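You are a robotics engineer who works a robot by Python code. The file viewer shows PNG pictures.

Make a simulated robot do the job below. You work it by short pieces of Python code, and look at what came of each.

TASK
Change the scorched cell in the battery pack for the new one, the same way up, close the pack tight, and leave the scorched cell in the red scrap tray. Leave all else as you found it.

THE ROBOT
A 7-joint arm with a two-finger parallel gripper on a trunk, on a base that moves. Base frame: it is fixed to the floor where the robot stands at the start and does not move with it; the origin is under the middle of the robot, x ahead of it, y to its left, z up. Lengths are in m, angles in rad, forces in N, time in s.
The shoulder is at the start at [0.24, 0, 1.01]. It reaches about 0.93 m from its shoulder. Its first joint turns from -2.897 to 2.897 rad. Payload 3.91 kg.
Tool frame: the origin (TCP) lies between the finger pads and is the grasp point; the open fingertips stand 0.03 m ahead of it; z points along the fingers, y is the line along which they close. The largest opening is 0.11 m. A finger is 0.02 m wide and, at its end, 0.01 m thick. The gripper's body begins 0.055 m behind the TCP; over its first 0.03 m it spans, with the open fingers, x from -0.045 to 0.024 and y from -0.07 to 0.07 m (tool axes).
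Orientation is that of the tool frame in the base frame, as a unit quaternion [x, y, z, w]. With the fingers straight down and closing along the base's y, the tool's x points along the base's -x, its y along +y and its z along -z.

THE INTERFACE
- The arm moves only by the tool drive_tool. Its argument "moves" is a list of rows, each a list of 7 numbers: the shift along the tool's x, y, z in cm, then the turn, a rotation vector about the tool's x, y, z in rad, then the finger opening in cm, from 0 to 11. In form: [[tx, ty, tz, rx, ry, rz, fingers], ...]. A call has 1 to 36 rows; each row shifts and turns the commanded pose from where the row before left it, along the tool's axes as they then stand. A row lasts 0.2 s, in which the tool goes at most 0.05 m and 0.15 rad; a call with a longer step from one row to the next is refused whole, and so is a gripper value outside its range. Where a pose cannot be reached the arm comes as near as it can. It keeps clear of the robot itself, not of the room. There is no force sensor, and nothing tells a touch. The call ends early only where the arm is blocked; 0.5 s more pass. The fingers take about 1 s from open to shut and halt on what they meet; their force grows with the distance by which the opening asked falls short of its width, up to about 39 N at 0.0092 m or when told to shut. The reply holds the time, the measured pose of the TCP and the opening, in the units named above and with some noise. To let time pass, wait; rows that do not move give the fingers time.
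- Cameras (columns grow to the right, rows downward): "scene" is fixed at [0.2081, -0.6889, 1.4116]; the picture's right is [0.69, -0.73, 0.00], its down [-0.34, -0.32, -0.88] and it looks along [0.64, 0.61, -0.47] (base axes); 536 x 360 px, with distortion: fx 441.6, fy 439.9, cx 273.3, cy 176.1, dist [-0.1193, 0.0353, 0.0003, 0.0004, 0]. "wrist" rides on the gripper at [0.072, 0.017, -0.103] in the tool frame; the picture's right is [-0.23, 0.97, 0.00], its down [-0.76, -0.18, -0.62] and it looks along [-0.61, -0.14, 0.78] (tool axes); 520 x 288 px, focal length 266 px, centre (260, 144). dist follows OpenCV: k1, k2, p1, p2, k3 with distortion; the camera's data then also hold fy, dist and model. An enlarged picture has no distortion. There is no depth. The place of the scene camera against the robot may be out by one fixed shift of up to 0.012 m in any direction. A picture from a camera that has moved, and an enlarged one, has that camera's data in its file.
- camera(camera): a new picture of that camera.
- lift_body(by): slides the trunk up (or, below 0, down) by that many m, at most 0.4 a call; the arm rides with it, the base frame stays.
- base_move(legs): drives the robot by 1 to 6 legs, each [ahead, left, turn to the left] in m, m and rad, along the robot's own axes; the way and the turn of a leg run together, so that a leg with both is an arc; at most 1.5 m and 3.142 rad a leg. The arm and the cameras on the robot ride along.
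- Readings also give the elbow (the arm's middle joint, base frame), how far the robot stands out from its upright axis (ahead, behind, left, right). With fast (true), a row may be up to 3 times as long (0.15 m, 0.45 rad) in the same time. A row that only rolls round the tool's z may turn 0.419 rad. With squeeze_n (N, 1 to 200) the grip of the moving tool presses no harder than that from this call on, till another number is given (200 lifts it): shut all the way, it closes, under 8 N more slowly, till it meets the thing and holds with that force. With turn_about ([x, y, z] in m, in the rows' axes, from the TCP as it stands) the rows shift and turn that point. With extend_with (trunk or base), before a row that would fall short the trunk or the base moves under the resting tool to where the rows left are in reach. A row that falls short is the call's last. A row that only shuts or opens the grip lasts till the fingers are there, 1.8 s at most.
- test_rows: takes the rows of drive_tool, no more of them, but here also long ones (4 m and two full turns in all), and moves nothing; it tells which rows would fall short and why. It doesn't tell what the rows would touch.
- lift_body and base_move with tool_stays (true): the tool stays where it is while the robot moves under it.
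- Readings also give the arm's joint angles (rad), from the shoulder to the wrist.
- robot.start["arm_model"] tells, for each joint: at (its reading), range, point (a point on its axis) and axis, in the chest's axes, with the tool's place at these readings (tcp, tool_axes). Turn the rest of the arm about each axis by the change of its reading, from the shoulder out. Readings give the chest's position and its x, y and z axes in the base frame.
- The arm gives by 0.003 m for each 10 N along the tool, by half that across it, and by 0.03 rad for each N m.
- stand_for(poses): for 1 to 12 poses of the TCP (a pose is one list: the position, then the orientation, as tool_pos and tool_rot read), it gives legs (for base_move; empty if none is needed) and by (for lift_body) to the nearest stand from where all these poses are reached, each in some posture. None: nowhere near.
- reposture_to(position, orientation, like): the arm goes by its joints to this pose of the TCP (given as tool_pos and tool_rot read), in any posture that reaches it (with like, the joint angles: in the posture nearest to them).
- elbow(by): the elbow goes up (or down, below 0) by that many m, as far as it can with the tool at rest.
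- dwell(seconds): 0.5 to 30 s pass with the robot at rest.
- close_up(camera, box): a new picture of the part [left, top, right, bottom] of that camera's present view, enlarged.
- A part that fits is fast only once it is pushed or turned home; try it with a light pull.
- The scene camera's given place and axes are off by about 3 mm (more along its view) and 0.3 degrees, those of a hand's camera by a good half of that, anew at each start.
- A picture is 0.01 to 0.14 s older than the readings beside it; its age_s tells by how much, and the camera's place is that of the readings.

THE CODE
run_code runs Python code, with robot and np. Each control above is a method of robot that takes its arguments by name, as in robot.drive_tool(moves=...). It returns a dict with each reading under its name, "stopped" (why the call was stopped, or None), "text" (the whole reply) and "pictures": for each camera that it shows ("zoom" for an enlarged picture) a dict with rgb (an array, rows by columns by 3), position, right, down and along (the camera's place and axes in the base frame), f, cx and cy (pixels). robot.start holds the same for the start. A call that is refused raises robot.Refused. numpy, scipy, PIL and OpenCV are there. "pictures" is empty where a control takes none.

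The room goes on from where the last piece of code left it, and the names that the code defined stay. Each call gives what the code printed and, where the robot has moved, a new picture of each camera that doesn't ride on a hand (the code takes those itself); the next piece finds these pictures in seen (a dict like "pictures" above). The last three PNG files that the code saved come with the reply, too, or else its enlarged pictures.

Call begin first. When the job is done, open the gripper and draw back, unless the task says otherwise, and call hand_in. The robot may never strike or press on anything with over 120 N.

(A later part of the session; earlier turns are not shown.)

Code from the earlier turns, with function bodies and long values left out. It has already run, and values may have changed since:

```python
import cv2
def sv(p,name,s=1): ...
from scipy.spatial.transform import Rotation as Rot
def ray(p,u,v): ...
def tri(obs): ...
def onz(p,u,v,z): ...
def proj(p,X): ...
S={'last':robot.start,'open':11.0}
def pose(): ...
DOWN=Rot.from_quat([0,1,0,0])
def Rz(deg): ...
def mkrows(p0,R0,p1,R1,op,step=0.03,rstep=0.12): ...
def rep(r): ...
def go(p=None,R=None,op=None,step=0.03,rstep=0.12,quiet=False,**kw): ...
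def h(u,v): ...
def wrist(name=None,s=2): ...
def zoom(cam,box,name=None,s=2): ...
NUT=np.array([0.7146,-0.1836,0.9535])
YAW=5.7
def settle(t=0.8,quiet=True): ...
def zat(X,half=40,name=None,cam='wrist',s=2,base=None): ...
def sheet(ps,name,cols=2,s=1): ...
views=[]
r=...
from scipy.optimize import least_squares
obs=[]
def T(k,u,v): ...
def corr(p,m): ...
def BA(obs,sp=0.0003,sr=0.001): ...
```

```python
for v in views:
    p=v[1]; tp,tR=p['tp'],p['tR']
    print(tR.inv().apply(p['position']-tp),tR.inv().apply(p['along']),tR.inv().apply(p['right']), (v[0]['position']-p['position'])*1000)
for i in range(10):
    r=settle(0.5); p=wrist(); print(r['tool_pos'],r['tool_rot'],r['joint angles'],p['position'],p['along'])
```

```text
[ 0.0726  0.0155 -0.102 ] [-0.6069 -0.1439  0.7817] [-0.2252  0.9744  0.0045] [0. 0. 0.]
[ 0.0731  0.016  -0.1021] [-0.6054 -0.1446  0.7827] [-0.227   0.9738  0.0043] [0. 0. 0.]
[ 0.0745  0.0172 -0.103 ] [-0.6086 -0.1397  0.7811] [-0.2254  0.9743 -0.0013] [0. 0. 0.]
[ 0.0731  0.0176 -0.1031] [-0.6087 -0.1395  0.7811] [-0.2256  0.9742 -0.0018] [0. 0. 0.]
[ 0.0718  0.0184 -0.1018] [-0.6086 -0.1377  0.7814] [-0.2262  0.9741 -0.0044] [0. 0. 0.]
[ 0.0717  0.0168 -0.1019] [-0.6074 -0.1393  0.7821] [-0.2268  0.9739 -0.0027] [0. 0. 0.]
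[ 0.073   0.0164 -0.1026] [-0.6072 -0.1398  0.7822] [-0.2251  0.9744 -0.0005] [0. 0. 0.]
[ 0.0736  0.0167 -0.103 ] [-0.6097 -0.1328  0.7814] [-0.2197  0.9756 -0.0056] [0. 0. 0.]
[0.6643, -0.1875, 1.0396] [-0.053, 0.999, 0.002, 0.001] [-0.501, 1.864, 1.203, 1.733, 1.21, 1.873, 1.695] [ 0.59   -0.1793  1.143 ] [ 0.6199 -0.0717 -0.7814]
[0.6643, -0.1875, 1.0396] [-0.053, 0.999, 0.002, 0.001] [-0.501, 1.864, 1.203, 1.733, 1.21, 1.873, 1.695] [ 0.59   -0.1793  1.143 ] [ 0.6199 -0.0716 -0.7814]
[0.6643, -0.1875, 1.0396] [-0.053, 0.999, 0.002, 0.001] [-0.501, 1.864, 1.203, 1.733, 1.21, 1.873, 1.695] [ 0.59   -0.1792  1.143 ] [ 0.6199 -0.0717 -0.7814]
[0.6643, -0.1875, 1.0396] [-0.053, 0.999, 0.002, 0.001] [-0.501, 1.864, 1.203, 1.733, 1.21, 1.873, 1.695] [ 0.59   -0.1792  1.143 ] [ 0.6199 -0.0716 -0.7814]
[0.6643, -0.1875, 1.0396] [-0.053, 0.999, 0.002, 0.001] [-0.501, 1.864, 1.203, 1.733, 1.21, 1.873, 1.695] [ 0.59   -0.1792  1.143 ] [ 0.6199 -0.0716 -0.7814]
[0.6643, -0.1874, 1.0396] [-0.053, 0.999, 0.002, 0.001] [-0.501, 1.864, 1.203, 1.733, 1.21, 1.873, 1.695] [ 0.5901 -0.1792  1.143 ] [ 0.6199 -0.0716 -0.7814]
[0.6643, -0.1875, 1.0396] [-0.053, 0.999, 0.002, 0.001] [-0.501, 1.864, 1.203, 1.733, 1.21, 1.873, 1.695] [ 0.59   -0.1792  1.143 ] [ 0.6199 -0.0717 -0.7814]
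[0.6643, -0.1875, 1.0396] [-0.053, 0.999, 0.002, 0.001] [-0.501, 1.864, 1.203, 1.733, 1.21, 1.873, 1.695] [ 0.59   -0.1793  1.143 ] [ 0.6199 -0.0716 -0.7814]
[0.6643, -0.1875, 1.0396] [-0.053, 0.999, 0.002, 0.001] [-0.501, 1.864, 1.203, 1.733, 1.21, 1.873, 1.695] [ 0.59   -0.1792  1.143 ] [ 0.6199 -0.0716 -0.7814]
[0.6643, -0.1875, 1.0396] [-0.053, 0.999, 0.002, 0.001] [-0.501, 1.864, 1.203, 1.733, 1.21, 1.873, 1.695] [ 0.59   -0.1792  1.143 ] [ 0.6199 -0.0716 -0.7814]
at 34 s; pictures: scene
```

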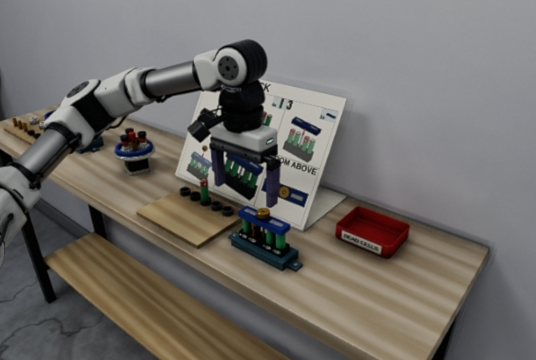

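```python
C_t=np.mean([v[1]['meas'][1].inv().as_matrix()@np.array([v[1]['right'],v[1]['down'],v[1]['along']]).T for v in views],0)
U,_,Vt=np.linalg.svd(C_t); C_t=U@Vt
c_t=np.mean([v[1]['meas'][1].inv().apply(v[1]['position']-v[1]['meas'][0]) for v in views],0); print(c_t,C_t)
def camR(p):
    C=np.array([p['right'],p['down'],p['along']]).T; U,_,Vt=np.linalg.svd(C); return Rot.from_matrix(U@Vt@C_t.T)
def repose(p,tp,tR):
    q=dict(p); q['position']=tp+tR.apply(c_t); q['right'],q['down'],q['along']=(tR.as_matrix()@C_t).T; return q
import io,contextlib
for name,fn in dict(A=lambda o:o[2],B=lambda o:repose(o[2],o[2]['tp'],o[2]['tR']),C=lambda o:repose(o[2],o[2]['tp'],camR(o[2])),D=lambda o:repose(o[2],views[o[1]][1]['meas'][0],camR(o[2])),
   E=lambda o:repose(o[2],(views[o[1]][1]['meas'][0]+o[2]['tp']+o[2]['position']-camR(o[2]).apply(c_t))/3,camR(o[2]))).items():
    print('=====',name); BA([(o[0],o[1],fn(o),o[3]) for o in obs])
```

```text
[ 0.0731  0.0171 -0.103 ] [[-0.2272 -0.7614 -0.6072]
 [ 0.9739 -0.1777 -0.1416]
 [-0.0001 -0.6235  0.7818]]
===== A
cost 116.02972473343299 n 92 rms px 0.6167996778790681
mount [-1.2898 -0.1814 -0.863 ] [0.186  0.0105 0.1422] sd [0.3566 1.3582 1.6211] [0.1302 0.1271 0.1637]
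bL [ 0.7087 -0.1037  0.8564] [ 0.7083 -0.1051  0.8602] [0.3659 0.5818 2.7338]
bR [ 0.7223 -0.2625  0.8575] [ 0.7224 -0.2614  0.8617] [0.3536 0.5721 2.7204]
bl [ 0.7247 -0.1277  0.9326] [ 0.724  -0.1284  0.9352] [0.2866 0.4048 2.3458]
br [ 0.7341 -0.2369  0.9332] [ 0.7337 -0.2359  0.9359] [0.2814 0.3771 2.3277]
fl [ 0.6975 -0.1303  0.9334] [ 0.6971 -0.131   0.9359] [0.2784 0.3963 2.3442]
fr [ 0.7068 -0.2391  0.9324] [ 0.7072 -0.2385  0.9345] [0.2674 0.3979 2.3379]
nut [ 0.7157 -0.1834  0.9479] [ 0.7154 -0.1832  0.9502] [0.145  0.142  2.2773]
rod [ 0.7157 -0.1834  0.9453] [ 0.7154 -0.1836  0.9478] [0.146  0.1432 2.2867]
[[ 0.8667  0.2071 -0.3672 -0.1938  1.9623 -0.4132]
 [ 0.0392  0.326   0.1515 -0.5271  0.1285  0.1335]
 [-0.2125 -0.1672  0.2342  0.5516 -0.7805  0.0124]
 [ 0.1104 -0.3493 -0.0793  0.6952  0.2035  0.0474]
 [-0.947  -0.2554 -0.105   0.5703 -1.6906 -0.6865]
 [ 0.1626  0.3909 -0.0746 -1.0721  0.4825  0.22  ]
 [ 0.7042 -0.2145 -0.1057  0.4505  1.6794  0.6993]
 [-0.7527  0.0582  0.3268 -0.2716 -1.9737  0.1422]]
===== B
cost 78.52399440764933 n 92 rms px 0.5968222954906706
mount [-1.847  -0.508  -0.4054] [ 0.0076  0.2298 -0.0223] sd [0.3579 1.3605 1.6227] [0.1302 0.1271 0.1634]
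bL [ 0.7091 -0.103   0.858 ] [ 0.7089 -0.1037  0.8595] [0.3644 0.5815 2.7346]
bR [ 0.7232 -0.2615  0.8579] [ 0.7227 -0.2614  0.859 ] [0.3541 0.5699 2.7286]
bl [ 0.7251 -0.1268  0.9331] [ 0.7245 -0.1272  0.9346] [0.2861 0.4062 2.352 ]
br [ 0.7348 -0.236   0.9334] [ 0.7341 -0.2356  0.9347] [0.2827 0.3761 2.3358]
fl [ 0.698  -0.1295  0.934 ] [ 0.6975 -0.1299  0.9354] [0.2784 0.3971 2.3505]
fr [ 0.7076 -0.2384  0.9325] [ 0.7077 -0.2382  0.9335] [0.2673 0.3978 2.3465]
nut [ 0.7163 -0.1826  0.9482] [ 0.716  -0.1825  0.9496] [0.1452 0.142  2.2845]
rod [ 0.7163 -0.1826  0.9456] [ 0.716  -0.1825  0.9471] [0.1462 0.1432 2.294 ]
[[ 0.0826  0.5915  0.0111 -1.1441 -0.0275 -1.1357]
 [-0.5191 -0.285   0.0177  0.731  -1.0089 -0.0175]
 [-0.1548 -0.2777 -0.101   0.762  -0.6058  0.1718]
 [ 0.0621 -0.002  -0.0006  0.005   0.1129  0.0229]
 [ 0.0814 -0.401   0.0132  0.7683  0.2325 -0.1198]
 [-0.1372  0.3133 -0.0144 -0.8326 -0.2648  0.1007]
 [ 0.0915 -0.0472 -0.0473 -0.0303  0.0205  0.2804]
 [ 0.452   0.0966  0.1122 -0.251   1.7918  0.6729]]
===== C
cost 65.84875008323456 n 92 rms px 0.5681483734569506
mount [-1.517  -0.4566 -0.3609] [0.0227 0.0761 0.0445] sd [0.3577 1.3581 1.6213] [0.1302 0.1271 0.1634]
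bL [ 0.7091 -0.1031  0.8575] [ 0.7087 -0.1037  0.859 ] [0.3648 0.58   2.7274]
bR [ 0.7231 -0.2615  0.8586] [ 0.7229 -0.2613  0.8599] [0.3531 0.5698 2.7132]
bl [ 0.7251 -0.1268  0.933 ] [ 0.7244 -0.1272  0.9344] [0.2863 0.4048 2.3443]
br [ 0.7348 -0.236   0.9336] [ 0.7342 -0.2355  0.9349] [0.2814 0.3766 2.3261]
fl [ 0.698  -0.1295  0.9338] [ 0.6974 -0.1298  0.9352] [0.2783 0.3961 2.3426]
fr [ 0.7075 -0.2384  0.9328] [ 0.7078 -0.2381  0.9339] [0.2675 0.3976 2.3362]
nut [ 0.7163 -0.1826  0.9483] [ 0.7159 -0.1825  0.9497] [0.145  0.142  2.2761]
rod [ 0.7162 -0.1826  0.9456] [ 0.7159 -0.1826  0.9471] [0.146  0.1432 2.2855]
[[ 0.2355  0.594  -0.0424 -1.0715  0.925  -0.5862]
 [-0.3123 -0.2333  0.0286  0.5785 -0.5444 -0.0246]
 [-0.1414 -0.3328 -0.0907  0.9787 -0.561  -0.0156]
 [ 0.0735 -0.0499 -0.0111  0.0996  0.1342  0.0282]
 [ 0.0016 -0.4037 -0.0008  0.8112 -0.0466 -0.2036]
 [-0.1759  0.3455  0.0117 -1.0093 -0.2901  0.1066]
 [ 0.1848 -0.0095 -0.0146 -0.1198  0.2648  0.3443]
 [ 0.1     0.0794  0.1111 -0.2426  0.2012  0.3994]]
===== D
cost 78.18001317751617 n 92 rms px 0.5941655957631926
mount [-1.0124 -0.6806 -0.6438] [-0.1494 -0.0603  0.2263] sd [0.3568 1.3578 1.6211] [0.1302 0.1272 0.1632]
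bL [ 0.709  -0.1035  0.8594] [ 0.7087 -0.1035  0.86  ] [0.3626 0.576  2.7184]
bR [ 0.7223 -0.2609  0.8604] [ 0.7228 -0.2604  0.8612] [0.3505 0.5668 2.705 ]
bl [ 0.7249 -0.127   0.934 ] [ 0.7242 -0.1271  0.9343] [0.2855 0.4032 2.3417]
br [ 0.734  -0.2357  0.9346] [ 0.7339 -0.2353  0.9351] [0.2799 0.3758 2.3239]
fl [ 0.6979 -0.1295  0.9348] [ 0.6972 -0.1297  0.935 ] [0.2771 0.3949 2.3401]
fr [ 0.7069 -0.238   0.9338] [ 0.7075 -0.2374  0.9346] [0.2664 0.3963 2.3338]
nut [ 0.7159 -0.1825  0.9491] [ 0.7156 -0.1824  0.9497] [0.1448 0.1418 2.2744]
rod [ 0.7159 -0.1825  0.9465] [ 0.7156 -0.1827  0.9474] [0.1457 0.143  2.2837]
[[-0.1463 -0.7263 -0.1789  1.4244  0.2773 -0.7363]
 [ 0.1193 -0.0198  0.0151  0.1417  0.1646  0.1882]
 [ 0.1727  0.5249  0.2088 -0.6883  0.0424 -0.009 ]
 [ 0.1534 -0.262  -0.0576  0.5152  0.2809  0.0631]
 [-0.1142 -0.2897 -0.1149  0.685  -0.2375 -0.2105]
 [ 0.0927  0.1798 -0.0972 -0.5182  0.3975  0.2807]
 [ 0.1225  0.2565 -0.0056 -0.8904  0.1213  0.3087]
 [-0.4229  0.3213  0.2159 -0.8325 -1.1123  0.3621]]
===== E
cost 64.5299871636297 n 92 rms px 0.578583615229646
mount [-1.2741 -0.421  -0.6074] [0.0195 0.0096 0.137 ] sd [0.357  1.358  1.6212] [0.1302 0.1271 0.1634]
bL [ 0.7089 -0.1035  0.8579] [ 0.7085 -0.1041  0.8597] [0.3643 0.5791 2.7261]
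bR [ 0.7226 -0.2616  0.8589] [ 0.7227 -0.261   0.8609] [0.3523 0.5694 2.7124]
bl [ 0.7249 -0.1272  0.9332] [ 0.7242 -0.1275  0.9346] [0.2861 0.4041 2.3437]
br [ 0.7343 -0.2362  0.9339] [ 0.7339 -0.2356  0.9353] [0.2808 0.3764 2.3257]
fl [ 0.6978 -0.1298  0.9341] [ 0.6972 -0.1302  0.9354] [0.2779 0.3957 2.3421]
fr [ 0.7071 -0.2385  0.9331] [ 0.7075 -0.238   0.9343] [0.267  0.3971 2.3358]
nut [ 0.7159 -0.1829  0.9485] [ 0.7157 -0.1827  0.9499] [0.1449 0.1419 2.2758]
rod [ 0.7159 -0.1829  0.9459] [ 0.7156 -0.183   0.9474] [0.1459 0.1431 2.2851]
[[ 0.3182  0.026  -0.1996  0.0554  1.0547 -0.5798]
 [-0.052   0.0233  0.0645  0.0664 -0.0845  0.099 ]
 [-0.0607  0.0077  0.1163  0.2805 -0.4332 -0.003 ]
 [ 0.1125 -0.2213 -0.0494  0.438   0.2065  0.0463]
 [-0.3537 -0.3148 -0.0766  0.6899 -0.6593 -0.3679]
 [ 0.0264  0.3042 -0.0505 -0.8665  0.1971  0.202 ]
 [ 0.3386  0.0099 -0.0399 -0.1855  0.6899  0.4505]
 [-0.3579  0.1555  0.2216 -0.4569 -0.9607  0.3023]]
at 34 s; pictures: none, as the robot has not moved
```

```python
fv={}
for op in [8.0,4.0,2.0,0.0]:
    go(op=op,quiet=True); r=settle(1.0); print(r['opening'])
    hw=op/200
    b=wrist(); fv[op]=(b,r['opening'],zoom('wrist',[160,50,400,183]))
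sheet([fv[o][2] for o in fv],'a.png',cols=2,s=1.5)
print(fv[0.0][2]['f'],fv[0.0][2]['cx'],fv[0.0][2]['cy'])
```

```text
0.0798
0.0399
0.02
0.0001
576.0 216.7 203.5
at 42 s; pictures: scene, a.png
```

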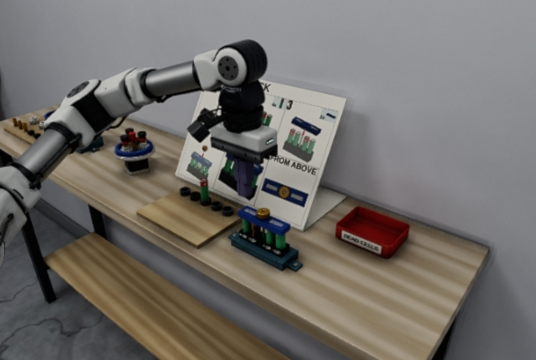

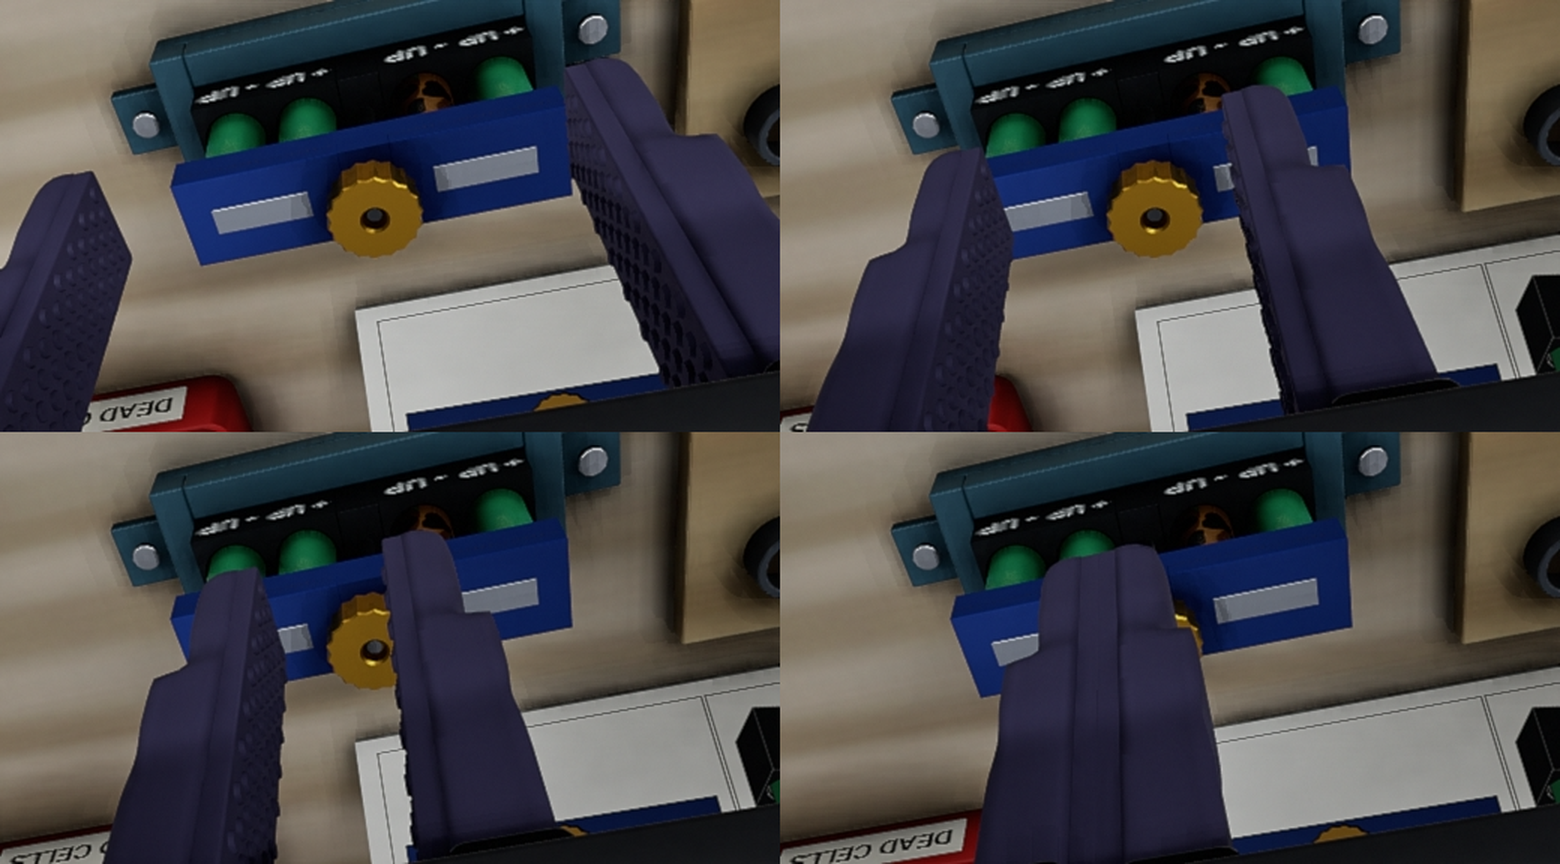

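```python
M=np.array([-0.0014,-0.00045,-0.0005,*np.radians([0.02,0.04,0.09])])
def intool(p,M_=None):
    return corr(repose(p,np.zeros(3),Rot.identity()),M if M_ is None else M_)
def s15(u,v): return ((u+.5)/1.5-.5,(v+.5)/1.5-.5)
def fingerfit(lst):
    ob=[]
    for op,sg,uv in lst:
        q=intool(fv[op][2]); q['position']=q['position']-np.array([0,sg*fv[op][1]/2,0]); ob.append((q,*s15(*uv)))
    return tri(ob)
print(fingerfit([(8.,-1,(93,171)),(4.,-1,(201,148)),(2.,-1,(258,137)),(8.,1,(565,67)),(4.,1,(442,94)),(2.,1,(383,106))]))
print(fingerfit([(8.,-1,(93,171)),(4.,-1,(201,148)),(2.,-1,(258,137))]),fingerfit([(8.,1,(565,67)),(4.,1,(442,94)),(2.,1,(383,106))]))
print(fingerfit([(8.,-1,(131,259)),(4.,-1,(233,240)),(8.,1,(571,170))]))
```

```text
(array([0.0116, 0.0005, 0.0259]), array([0.0004, 0.0004, 0.0006, 0.0004, 0.0003, 0.0007]))
(array([ 0.0094, -0.0008,  0.0298]), array([0.0001, 0.0001, 0.0002])) (array([0.0099, 0.001 , 0.0299]), array([0.    , 0.0001, 0.0001]))
(array([-0.0075,  0.0001,  0.0262]), array([0.0002, 0.0004, 0.0003]))
at 42 s; pictures: none, as the robot has not moved
```

```python
def cal(p,w=0.7):
    R=camR(p); tp=w*p['tp']+(1-w)*(np.array(p['position'])-R.apply(c_t))
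    return corr(repose(p,tp,R),M)
AX=np.array([0.7162,-0.1826]); LIDZ=0.9335
def Y(yaw): return Rz(yaw)*DOWN
def yawto(y0,y1,z0,z1,op=None,xy=None,rstep=0.14,**kw):
    xy=AX if xy is None else xy
    if op is not None: S['open']=op
    n=int(np.ceil(abs(np.radians(y1-y0))/rstep)); rows=[[0,0,float(-(z1-z0)/n*100),0,0,float(-np.radians(y1-y0)/n),S['open']]]*n
    for i in range(0,n,36):
        r=robot.drive_tool(moves=rows[i:i+36],**kw); S['last']=r
        if r['stopped']: print('STOPPED',r['text']); S['cp'],S['cR']=pose(); return r
    S['cp']=np.array([S['cp'][0],S['cp'][1],z1]); S['cR']=Y(y1); rep(r); return r
go([*AX,1.0],Y(-50),op=4.5)
go([*AX,0.9665],step=0.015); settle(0.5,False)
a=zoom('wrist',[160,50,400,183]); b=zoom('scene',[215,175,315,242]); sv(a,'a.png',2); sv(b,'b.png',2)
```

```text
t 44.0 pos [ 0.7155 -0.1828  1.0002] err mm [-0.7 -0.2  0.2] rot err deg [-0.21  0.1   0.1 ] open 0.0447 stop None q [-0.483, 1.806, 1.29, 1.634, 1.306, 1.824, 2.794]
t 45.0 pos [ 0.7153 -0.1822  0.9674] err mm [-0.9  0.4  0.9] rot err deg [-0.15 -0.06  0.2 ] open 0.0447 stop None q [-0.496, 1.763, 1.33, 1.676, 1.347, 1.78, 2.782]
t 45.5 pos [ 0.7153 -0.1822  0.9675] err mm [-0.9  0.4  1. ] rot err deg [-0.15 -0.06  0.2 ] open 0.0447 stop None q [-0.496, 1.763, 1.33, 1.676, 1.347, 1.78, 2.784]
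at 46 s; pictures: scene, a.png, b.png
```

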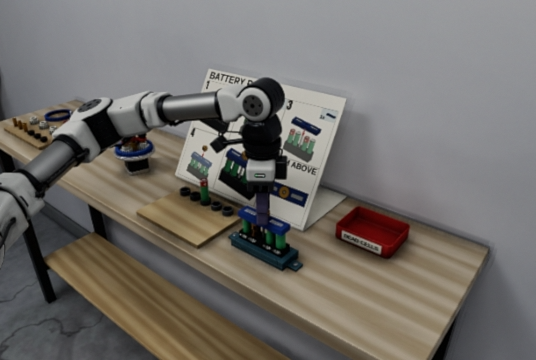

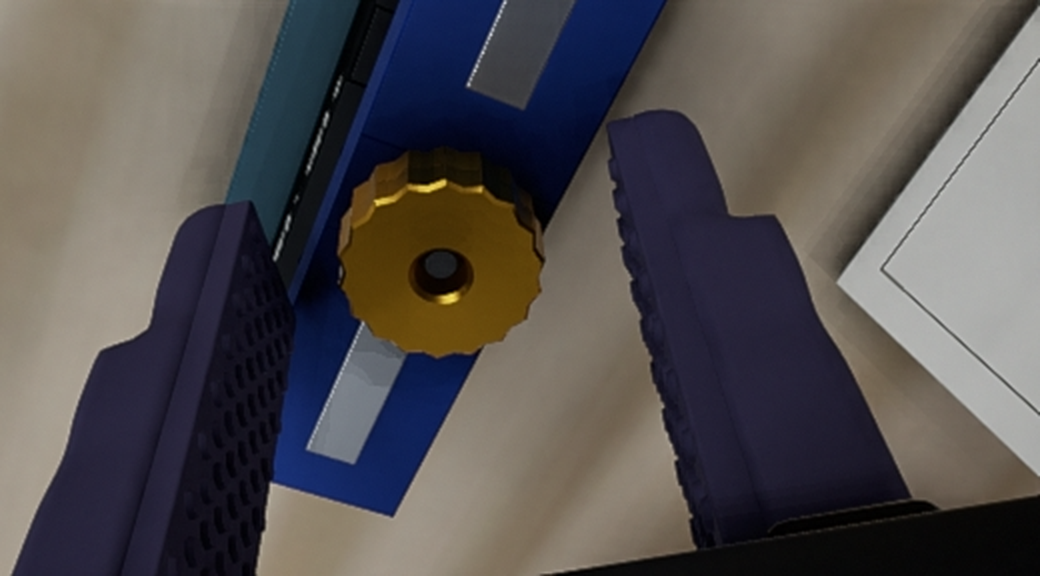

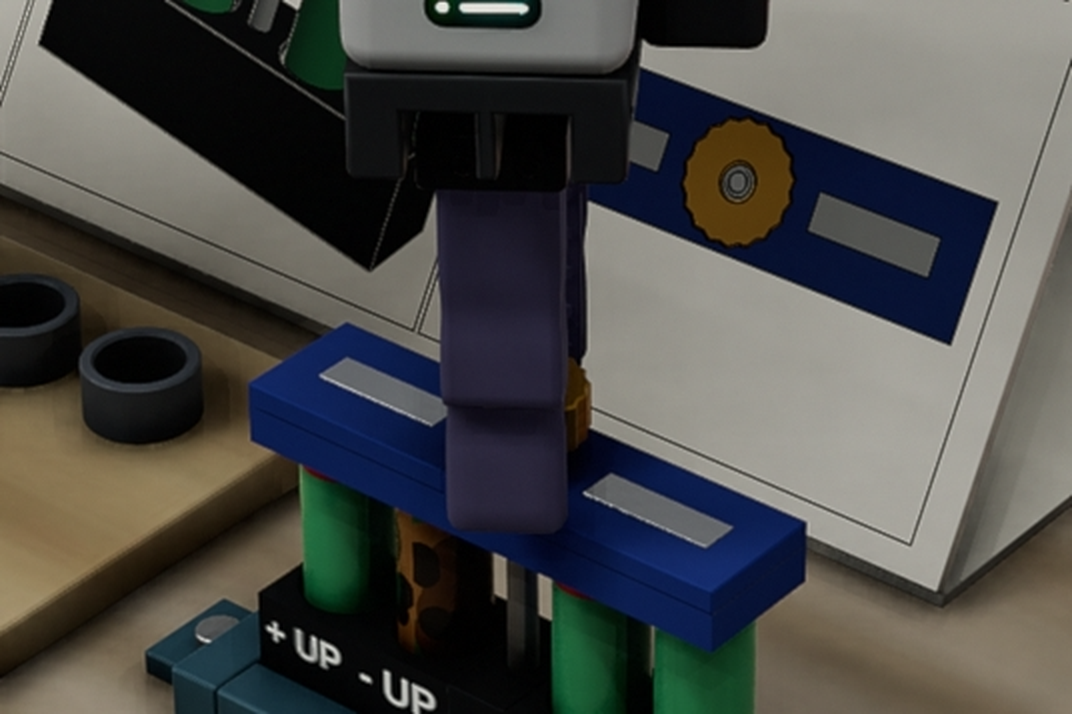

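```python
print(onz(intool(a),*h(441,276),0.018), onz(cal(a),*h(441,276),0.9485))
nut0=zoom('wrist',[215,85,305,135])
go(op=0); settle(0.5,False)
n1=zoom('wrist',[215,85,305,135])
yawto(-50,-40,0.9665,0.9665); n2=zoom('wrist',[215,85,305,135])
yawto(-40,40,0.9665,0.9668); n3=zoom('wrist',[215,85,305,135])
sheet([nut0,n1,n2,n3],'a.png'); b=zoom('scene',[215,185,315,275],'b.png')
```

```text
[ 0.     -0.0003  0.018 ] [ 0.716  -0.1828  0.9485]
t 46.5 pos [ 0.7152 -0.1823  0.9675] err mm [-1.   0.3  1. ] rot err deg [-0.15 -0.06  0.2 ] open 0.0239 stop None q [-0.496, 1.763, 1.33, 1.676, 1.347, 1.78, 2.782]
t 47.0 pos [ 0.7153 -0.1823  0.9675] err mm [-0.9  0.3  1. ] rot err deg [-0.15 -0.06  0.2 ] open 0.0239 stop None q [-0.496, 1.763, 1.33, 1.676, 1.347, 1.78, 2.782]
t 47.8 pos [ 0.7152 -0.1824  0.9675] err mm [-1.   0.2  1. ] rot err deg [-0.11  0.04  0.01] open 0.0239 stop None q [-0.496, 1.775, 1.342, 1.674, 1.339, 1.772, 2.615]
t 50.2 pos [ 0.7162 -0.1831  0.9671] err mm [ 0.  -0.5  0.3] rot err deg [ 0.08 -0.22  0.35] open 0.0239 stop None q [-0.517, 1.895, 1.445, 1.679, 1.237, 1.655, 1.243]
at 50 s; pictures: scene, a.png, b.png
```

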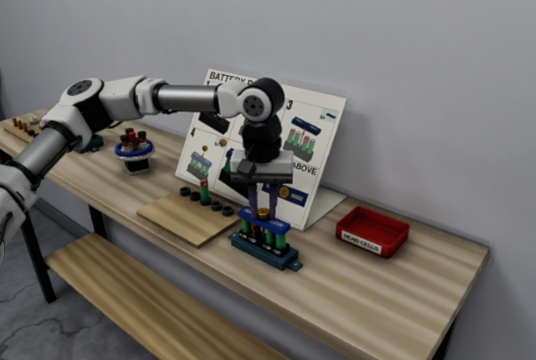

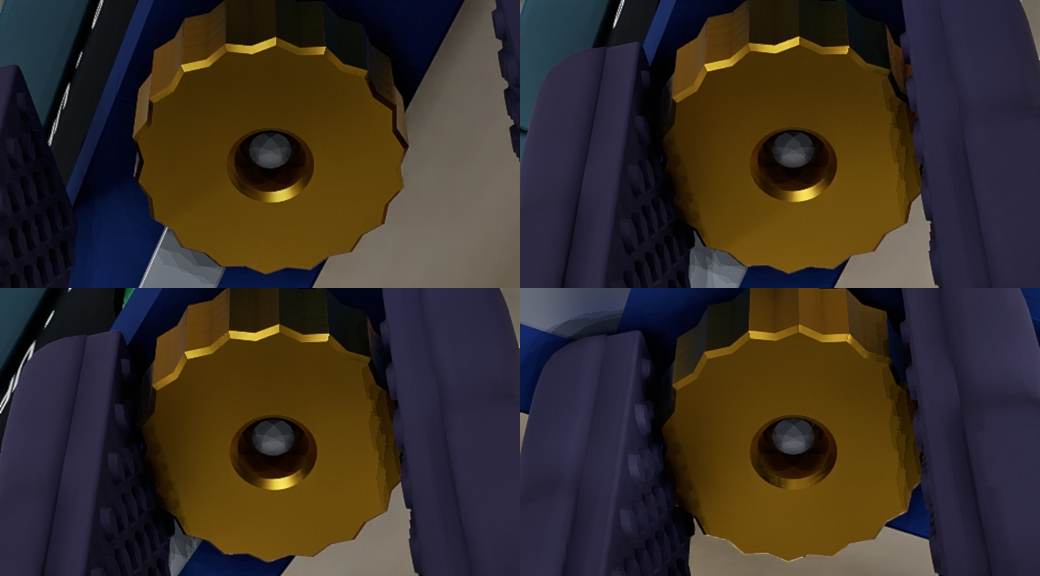

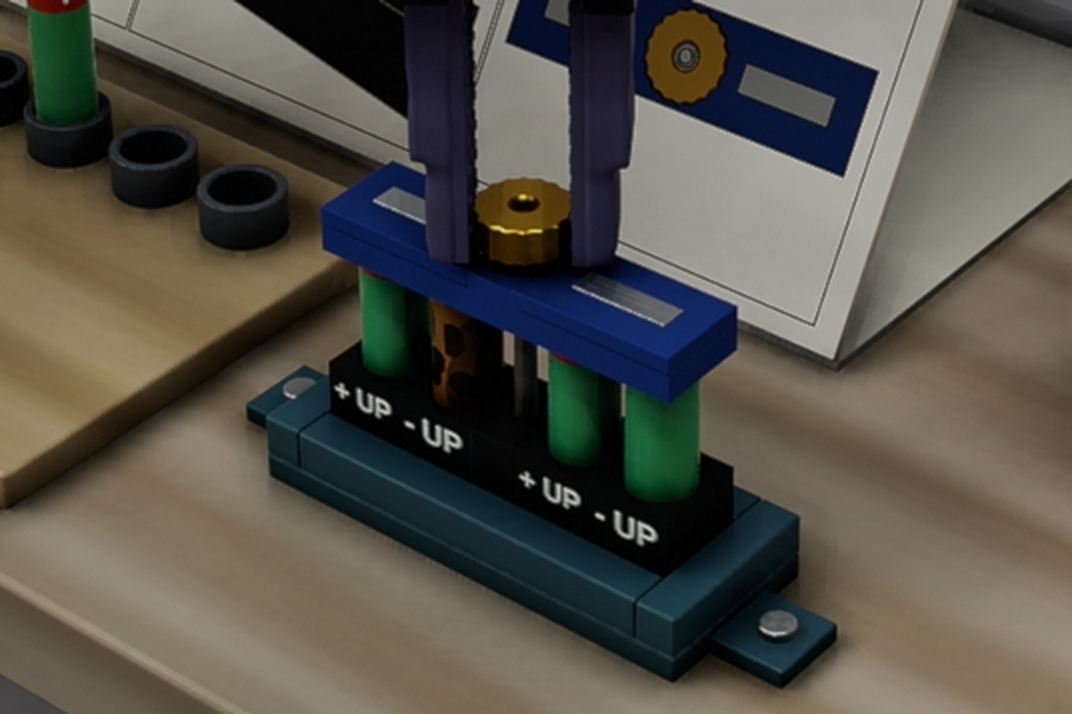

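```python
yawto(40,270,0.9668,0.9677); n4=zoom('wrist',[215,85,305,135]); s4=zoom('scene',[235,195,295,235])
go(op=4.0); n5=zoom('wrist',[215,85,305,135])
def rollto(y0,y1,op=None):
    return yawto(y0,y1,S['cp'][2],S['cp'][2],op=op,rstep=0.3)
rollto(270,-50); settle(0.5); n6=zoom('wrist',[215,85,305,135])
sheet([nut0,n4,n5,n6],'a.png'); b=zoom('scene',[215,185,315,275],'b.png')
```

```text
t 56.3 pos [ 0.7151 -0.1833  0.9677] err mm [-1.1 -0.7  0. ] rot err deg [-0.   -0.32  0.24] open 0.0239 stop None q [-0.527, 1.986, 1.52, 1.679, 1.157, 1.571, -2.738]
t 57.1 pos [ 0.7155 -0.1816  0.9671] err mm [-0.7  1.  -0.6] rot err deg [-0.   -0.32  0.  ] open 0.0398 stop None q [-0.529, 1.986, 1.522, 1.679, 1.157, 1.571, -2.735]
t 61.4 pos [ 0.7141 -0.1834  0.967 ] err mm [-2.1 -0.8 -0.7] rot err deg [-0.06  0.15 -0.16] open 0.0398 stop None q [-0.497, 1.794, 1.356, 1.674, 1.319, 1.754, 2.796]
at 62 s; pictures: scene, a.png, b.png
```

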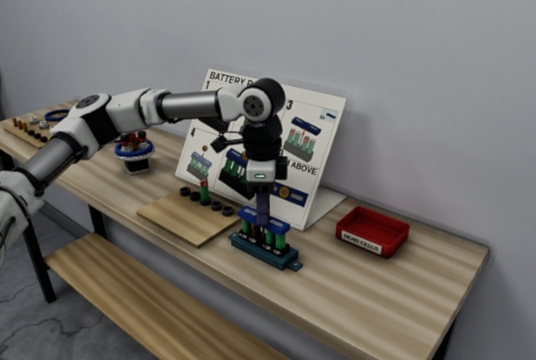

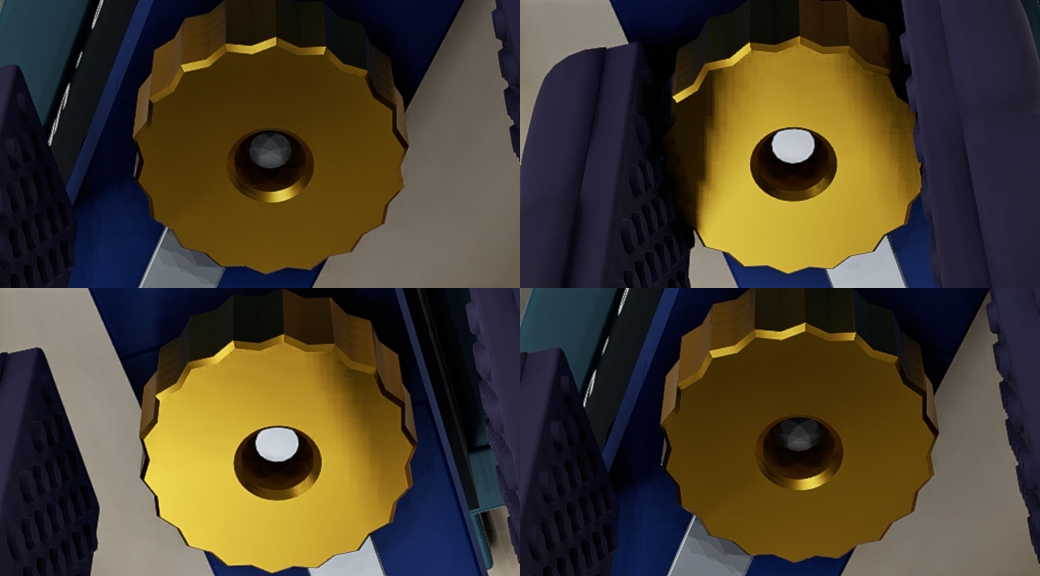

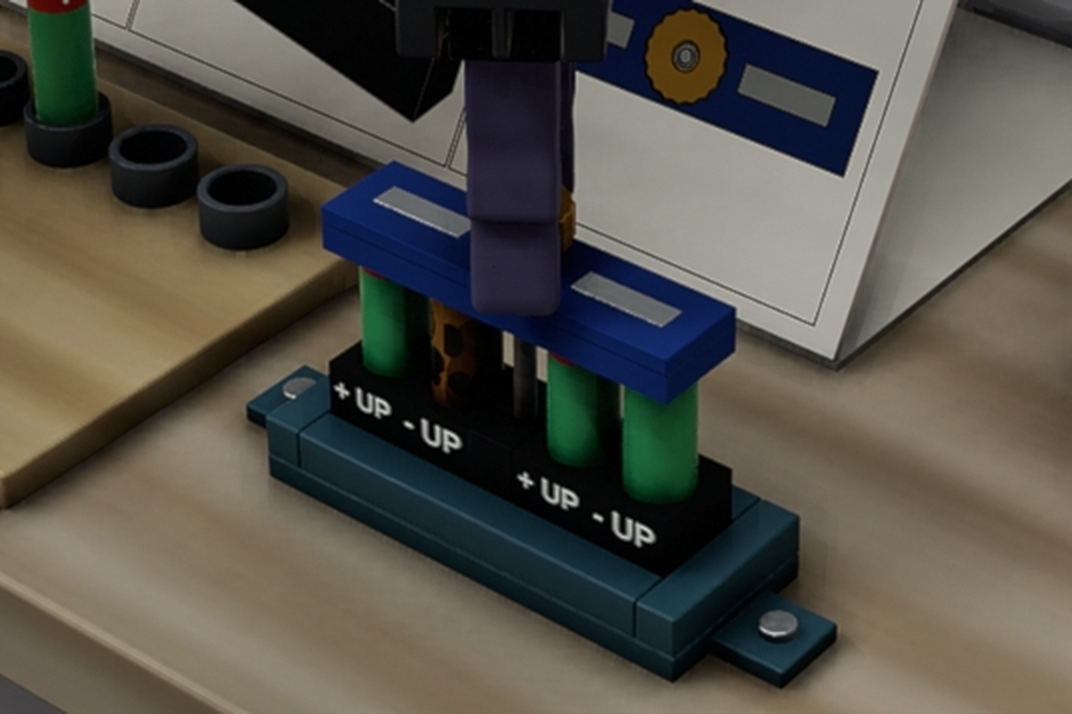

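```python
def shift(a,b,roi):
    l,t,r_,bt=roi; A=cv2.cvtColor(a['rgb'],cv2.COLOR_RGB2GRAY).astype(np.float32); B=cv2.cvtColor(b['rgb'],cv2.COLOR_RGB2GRAY).astype(np.float32)
    m=14; res=cv2.matchTemplate(B[t-m:bt+m,l-m:r_+m],A[t:bt,l:r_],cv2.TM_CCOEFF_NORMED); _,mx,_,(x,y)=cv2.minMaxLoc(res)
    def sub(v,i): 
        if 0<i<len(v)-1: return i+0.5*(v[i-1]-v[i+1])/(v[i-1]-2*v[i]+v[i+1])
        return i
    return round(float(sub(res[y],x)-m),2),round(float(sub(res[:,x],y)-m),2),round(float(mx),2)
SB=[222,195,312,255]
NS={'n':1}
def unscrew():
    z=S['cp'][2]
    go(op=0,quiet=True,squeeze_n=25); 
    yawto(-50,270,z,z+0.0009)
    a=zoom('scene',SB); wa_=zoom('wrist',[215,85,305,135])
    go(S['cp']+[0,0,0.002],quiet=True); settle(0.5)
    b=zoom('scene',SB); wb_=zoom('wrist',[215,85,305,135])
    sh=shift(a,b,(300,130,385,215)); NS['n']+=1; print('stroke',NS['n'],'lid shift px',sh,'z',S['cp'][2])
    free=abs(sh[1])<1.0
    if not free:
        go(S['cp']-[0,0,0.002],quiet=True); go(op=4.0,quiet=True); rollto(270,-50)
    return free,a,b,wa_,wb_
out=[]
for i in range(2):
    free,*ims=unscrew(); out+=ims
    if free: break
sheet(out,'a.png',cols=2)
```

```text
t 71.7 pos [ 0.7148 -0.1829  0.9667] err mm [-1.4 -0.3 -1.9] rot err deg [-0.16  0.    0.16] open 0.0242 stop None q [-0.522, 1.948, 1.485, 1.67, 1.187, 1.611, -2.747]
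stroke 2 lid shift px (0.01, -0.01, 1.0) z 0.9706
at 73 s; pictures: scene, a.png
```

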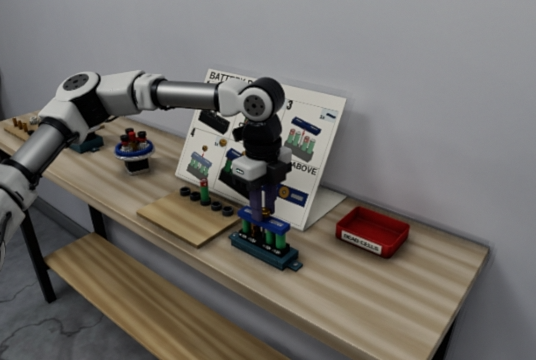

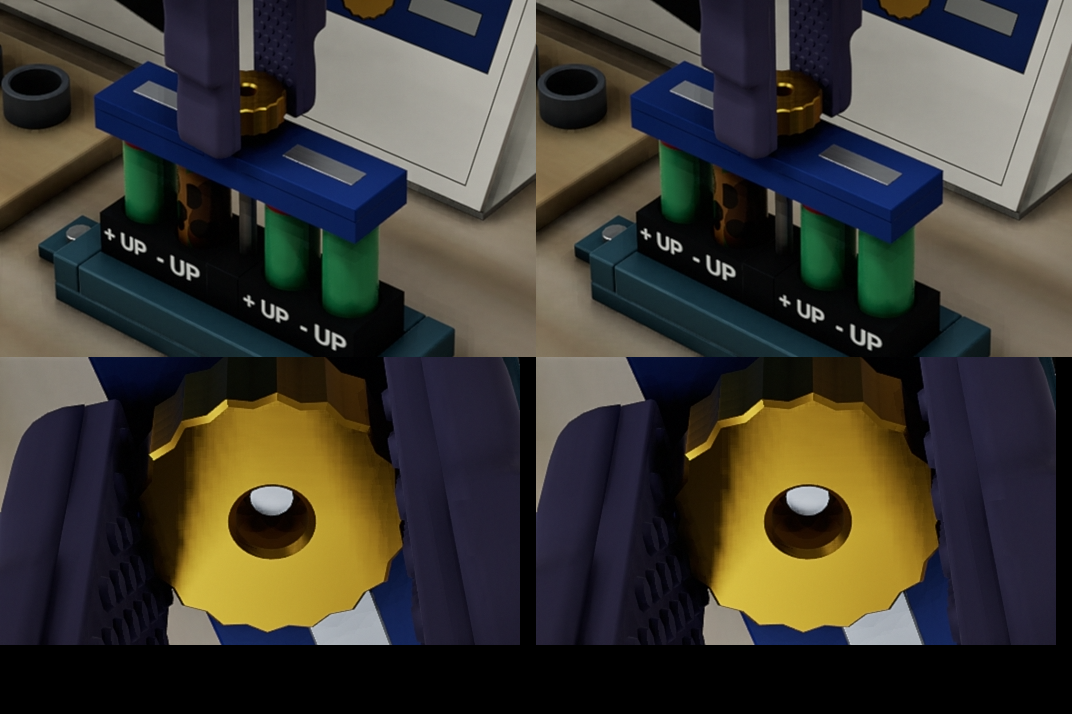

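```python
settle(0.5,False)
go(S['cp']-[0,0,0.002]); go(op=4.0); rollto(270,-50)
def unscrew(pull=0.003):
    z=S['cp'][2]
    go(op=0,quiet=True,squeeze_n=25); 
    yawto(-50,270,z,z+0.0009)
    a=zoom('scene',SB); wa_=zoom('wrist',[215,85,305,135])
    go(S['cp']+[0,0,pull],quiet=True); settle(0.5,False)
    b=zoom('scene',SB); wb_=zoom('wrist',[215,85,305,135])
    sh=shift(a,b,(300,130,385,215)); sn=shift(a,b,(243,65,285,125)); NS['n']+=1; print('stroke',NS['n'],'lid shift px',sh,'nut',sn,'z',S['cp'][2])
    free=(sn[1]-sh[1])<-2.5
    if not free:
        go(S['cp']-[0,0,pull],quiet=True); go(op=4.0,quiet=True); rollto(270,-50)
    return free,a,b,wa_,wb_
out=[]
for i in range(2):
    free,*ims=unscrew(); out+=ims
    if free: break
sheet(out,'a.png',cols=2)
```

```text
t 73.1 pos [ 0.715  -0.1829  0.9667] err mm [-1.2 -0.3 -3.9] rot err deg [-0.16  0.16 -0.08] open 0.0242 stop None q [-0.522, 1.95, 1.485, 1.67, 1.185, 1.613, -2.744]
t 73.5 pos [ 0.7149 -0.1829  0.9667] err mm [-1.3 -0.3 -1.9] rot err deg [-0.16  0.16 -0.08] open 0.0242 stop None q [-0.522, 1.948, 1.487, 1.67, 1.185, 1.611, -2.744]
t 74.3 pos [ 0.7162 -0.1811  0.9664] err mm [ 0.   1.5 -2.2] rot err deg [-0.16  0.16 -0.08] open 0.0401 stop None q [-0.522, 1.948, 1.487, 1.672, 1.187, 1.609, -2.744]
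t 78.6 pos [ 0.7158 -0.1809  0.9668] err mm [-0.4  1.7 -1.8] rot err deg [-0.1   0.05  0.1 ] open 0.0401 stop None q [-0.492, 1.754, 1.323, 1.676, 1.354, 1.791, 2.782]
t 88.4 pos [ 0.7158 -0.1821  0.968 ] err mm [-0.4  0.5 -1.5] rot err deg [ 0.08 -0.41  0.16] open 0.0246 stop None q [-0.525, 1.984, 1.518, 1.679, 1.161, 1.574, -2.74]
t 89.2 pos [ 0.716  -0.1823  0.9681] err mm [-0.2  0.3 -4.4] rot err deg [ 0.16 -0.16  0.  ] open 0.0246 stop None q [-0.525, 1.984, 1.518, 1.677, 1.157, 1.576, -2.735]
stroke 3 lid shift px (-0.39, 0.19, 1.0) nut (0.55, 0.03, 0.99) z 0.9725
t 94.6 pos [ 0.7162 -0.183   0.9666] err mm [ 0.  -0.4 -2.9] rot err deg [-0.16  0.2   0.05] open 0.0404 stop None q [-0.497, 1.785, 1.347, 1.672, 1.326, 1.765, 2.789]
t 104.6 pos [ 0.716  -0.1825  0.9679] err mm [-0.2  0.1 -2.5] rot err deg [-0.   -0.    0.65] open 0.0247 stop None q [-0.525, 1.965, 1.501, 1.674, 1.171, 1.595, -2.747]
t 105.4 pos [ 0.7156 -0.1838  0.9689] err mm [-0.6 -1.2 -4.5] rot err deg [0.08 0.08 0.32] open 0.0247 stop None q [-0.524, 1.967, 1.499, 1.672, 1.169, 1.597, -2.744]
stroke 4 lid shift px (0.35, -1.19, 0.97) nut (0.52, -1.82, 0.98) z 0.9734
t 111.0 pos [ 0.7153 -0.1844  0.9664] err mm [-0.9 -1.8 -4. ] rot err deg [-0.06  0.15  0.1 ] open 0.04 stop None q [-0.492, 1.765, 1.333, 1.674, 1.346, 1.782, 2.782]
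at 111 s; pictures: scene, a.png
```

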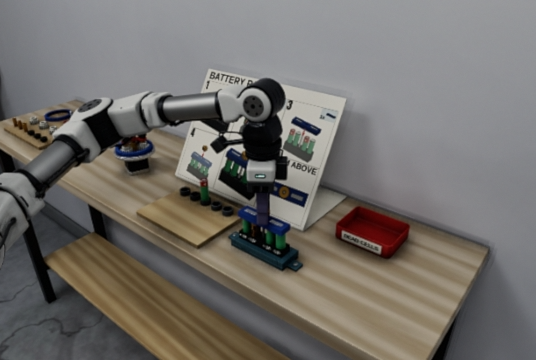

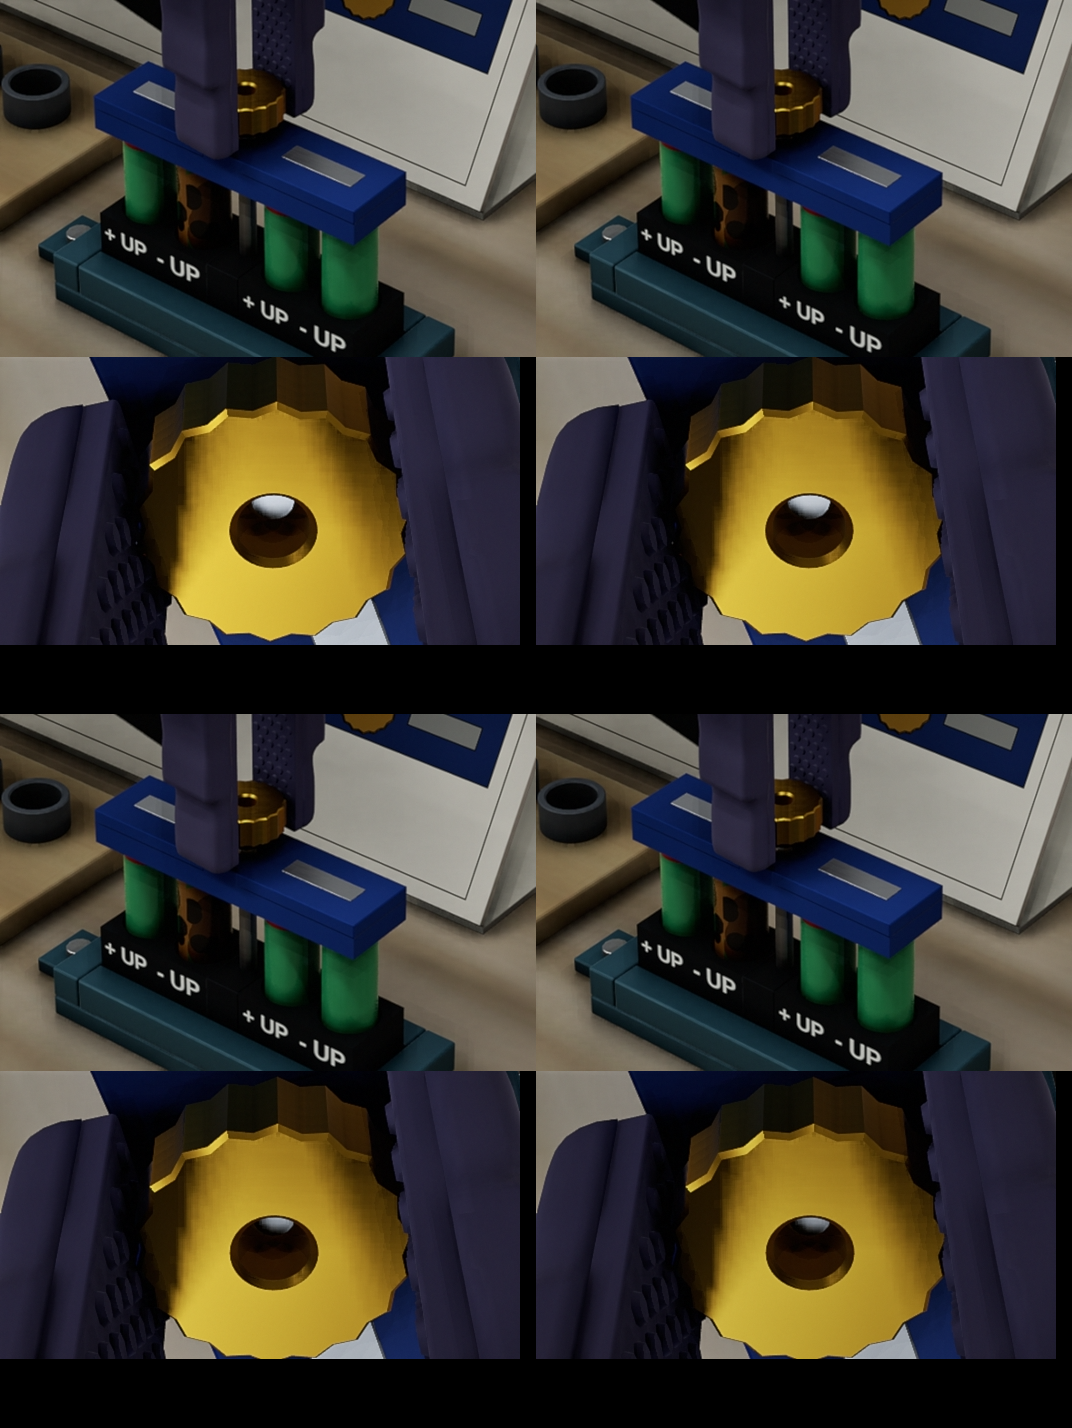

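```python
settle(0.5,False)
for i in range(4): go(S['cp']+[0,0,0.001])
go(S['cp']+[0,0,0.02]); settle(1,False)
for i in range(4): go(S['cp']+[0,0,-0.002])
print(S['last']['text'])
```

```text
t 111.5 pos [ 0.7152 -0.1847  0.9665] err mm [-1.  -2.1 -3.9] rot err deg [-0.16  0.2   0.35] open 0.04 stop None q [-0.49, 1.765, 1.333, 1.674, 1.346, 1.782, 2.777]
t 111.9 pos [ 0.7142 -0.1835  0.9671] err mm [-2.  -0.9 -4.3] rot err deg [-0.16  0.2   0.35] open 0.04 stop None q [-0.49, 1.766, 1.332, 1.672, 1.344, 1.784, 2.777]
t 112.4 pos [ 0.7158 -0.1818  0.9678] err mm [-0.4  0.8 -4.6] rot err deg [-0.16  0.2   0.35] open 0.04 stop None q [-0.49, 1.768, 1.33, 1.67, 1.342, 1.784, 2.777]
t 112.9 pos [ 0.7157 -0.1839  0.9691] err mm [-0.5 -1.3 -4.3] rot err deg [-0.16  0.2   0.35] open 0.04 stop None q [-0.49, 1.77, 1.33, 1.669, 1.342, 1.785, 2.779]
t 113.6 pos [ 0.7157 -0.1826  0.9697] err mm [-0.5  0.  -4.7] rot err deg [-0.1   0.05  0.56] open 0.04 stop None q [-0.49, 1.77, 1.328, 1.667, 1.34, 1.787, 2.78]
t 114.2 pos [ 0.7162 -0.1806  0.9899] err mm [ 0.   2.  -4.5] rot err deg [-0.1   0.05  0.56] open 0.04 stop None q [-0.485, 1.796, 1.304, 1.642, 1.316, 1.813, 2.787]
t 115.2 pos [ 0.7164 -0.1809  0.99  ] err mm [ 0.2  1.7 -4.4] rot err deg [-0.16  0.2   0.46] open 0.04 stop None q [-0.485, 1.796, 1.304, 1.641, 1.316, 1.813, 2.789]
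t 115.6 pos [ 0.7157 -0.1819  0.9876] err mm [-0.5  0.7 -4.8] rot err deg [-0.16  0.2   0.46] open 0.04 stop None q [-0.485, 1.794, 1.307, 1.644, 1.319, 1.812, 2.787]
t 116.0 pos [ 0.7167 -0.1826  0.9882] err mm [ 0.5  0.  -2.2] rot err deg [-0.16  0.2   0.46] open 0.04 stop None q [-0.485, 1.792, 1.307, 1.646, 1.319, 1.81, 2.787]
t 116.6 pos [ 0.7162 -0.1816  0.9851] err mm [ 0.   1.  -3.3] rot err deg [-0.16  0.2   0.46] open 0.04 stop None q [-0.487, 1.789, 1.311, 1.649, 1.323, 1.806, 2.786]
t 117.1 pos [ 0.717  -0.1822  0.9834] err mm [ 0.8  0.4 -3. ] rot err deg [-0.16  0.2   0.46] open 0.04 stop None q [-0.487, 1.787, 1.312, 1.651, 1.325, 1.805, 2.786]
t: 117.1
tool_pos: [0.717, -0.1822, 0.9834]
tool_rot: [0.419, 0.908, -0.002, -0.001]
opening: 0.04
joint angles: [-0.487, 1.787, 1.312, 1.651, 1.325, 1.805, 2.786]
elbow: [0.5648, 0.1353, 1.0969]
joints allow a turn about the tool's z of: [0.175, -5.934]
trunk travel left (down, up): [-0.525, 0.157]
robot x, y, heading: [0.0001, -0.0011, 0.005]
stands out: [0.775, 0.34, 0.34, 0.34]
chest position: [0.1395, 0.0001, 1.0104]
chest axes: [[1.0, 0.0, 0.0], [0.0, 1.0, 0.0], [0.0, 0.0, 1.0]]
at 117 s; pictures: scene
```

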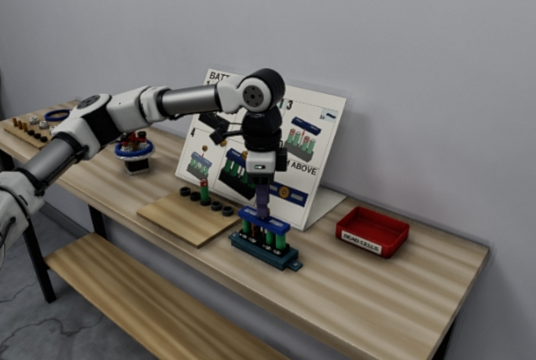

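```python
def sync(n=4,d=0.002,rot=True):
    p0=S['cp'].copy(); R0=S['cR']; E=[];ER=[]
    offs=[[d,d,d],[-d,-d,0],[d,-d,d],[-d,d,0],[0,0,d],[0,0,0]][:n]+[[0,0,0]]
    for o in offs:
        go(p0+np.array(o),quiet=True); tp,tR=pose(); w_=wrist(); Rc=camR(w_)
        E+= [tp-S['cp'], np.array(w_['position'])-Rc.apply(c_t)-S['cp']]; ER.append((Rc*R0.inv()).as_rotvec())
    e=np.mean(E,0); er=np.mean(ER,0); print('sync mm',e*1000,'sd',np.std(E,0)*1000,'deg',np.degrees(er))
    S['cp']=S['cp']+e
    if rot: S['cR']=Rot.from_rotvec(er)*R0
    go(p0,R0,quiet=True)
sync()
a=zoom('wrist',[215,55,305,105]); b=zoom('scene',SB); sheet([a,b],'a.png',s=1.5)
```

```text
sync mm [-1.0091 -0.5458 -3.6598] sd [0.2799 0.9378 0.8728] deg [-0.0624  0.1243  0.4009]
at 120 s; pictures: scene, a.png
```

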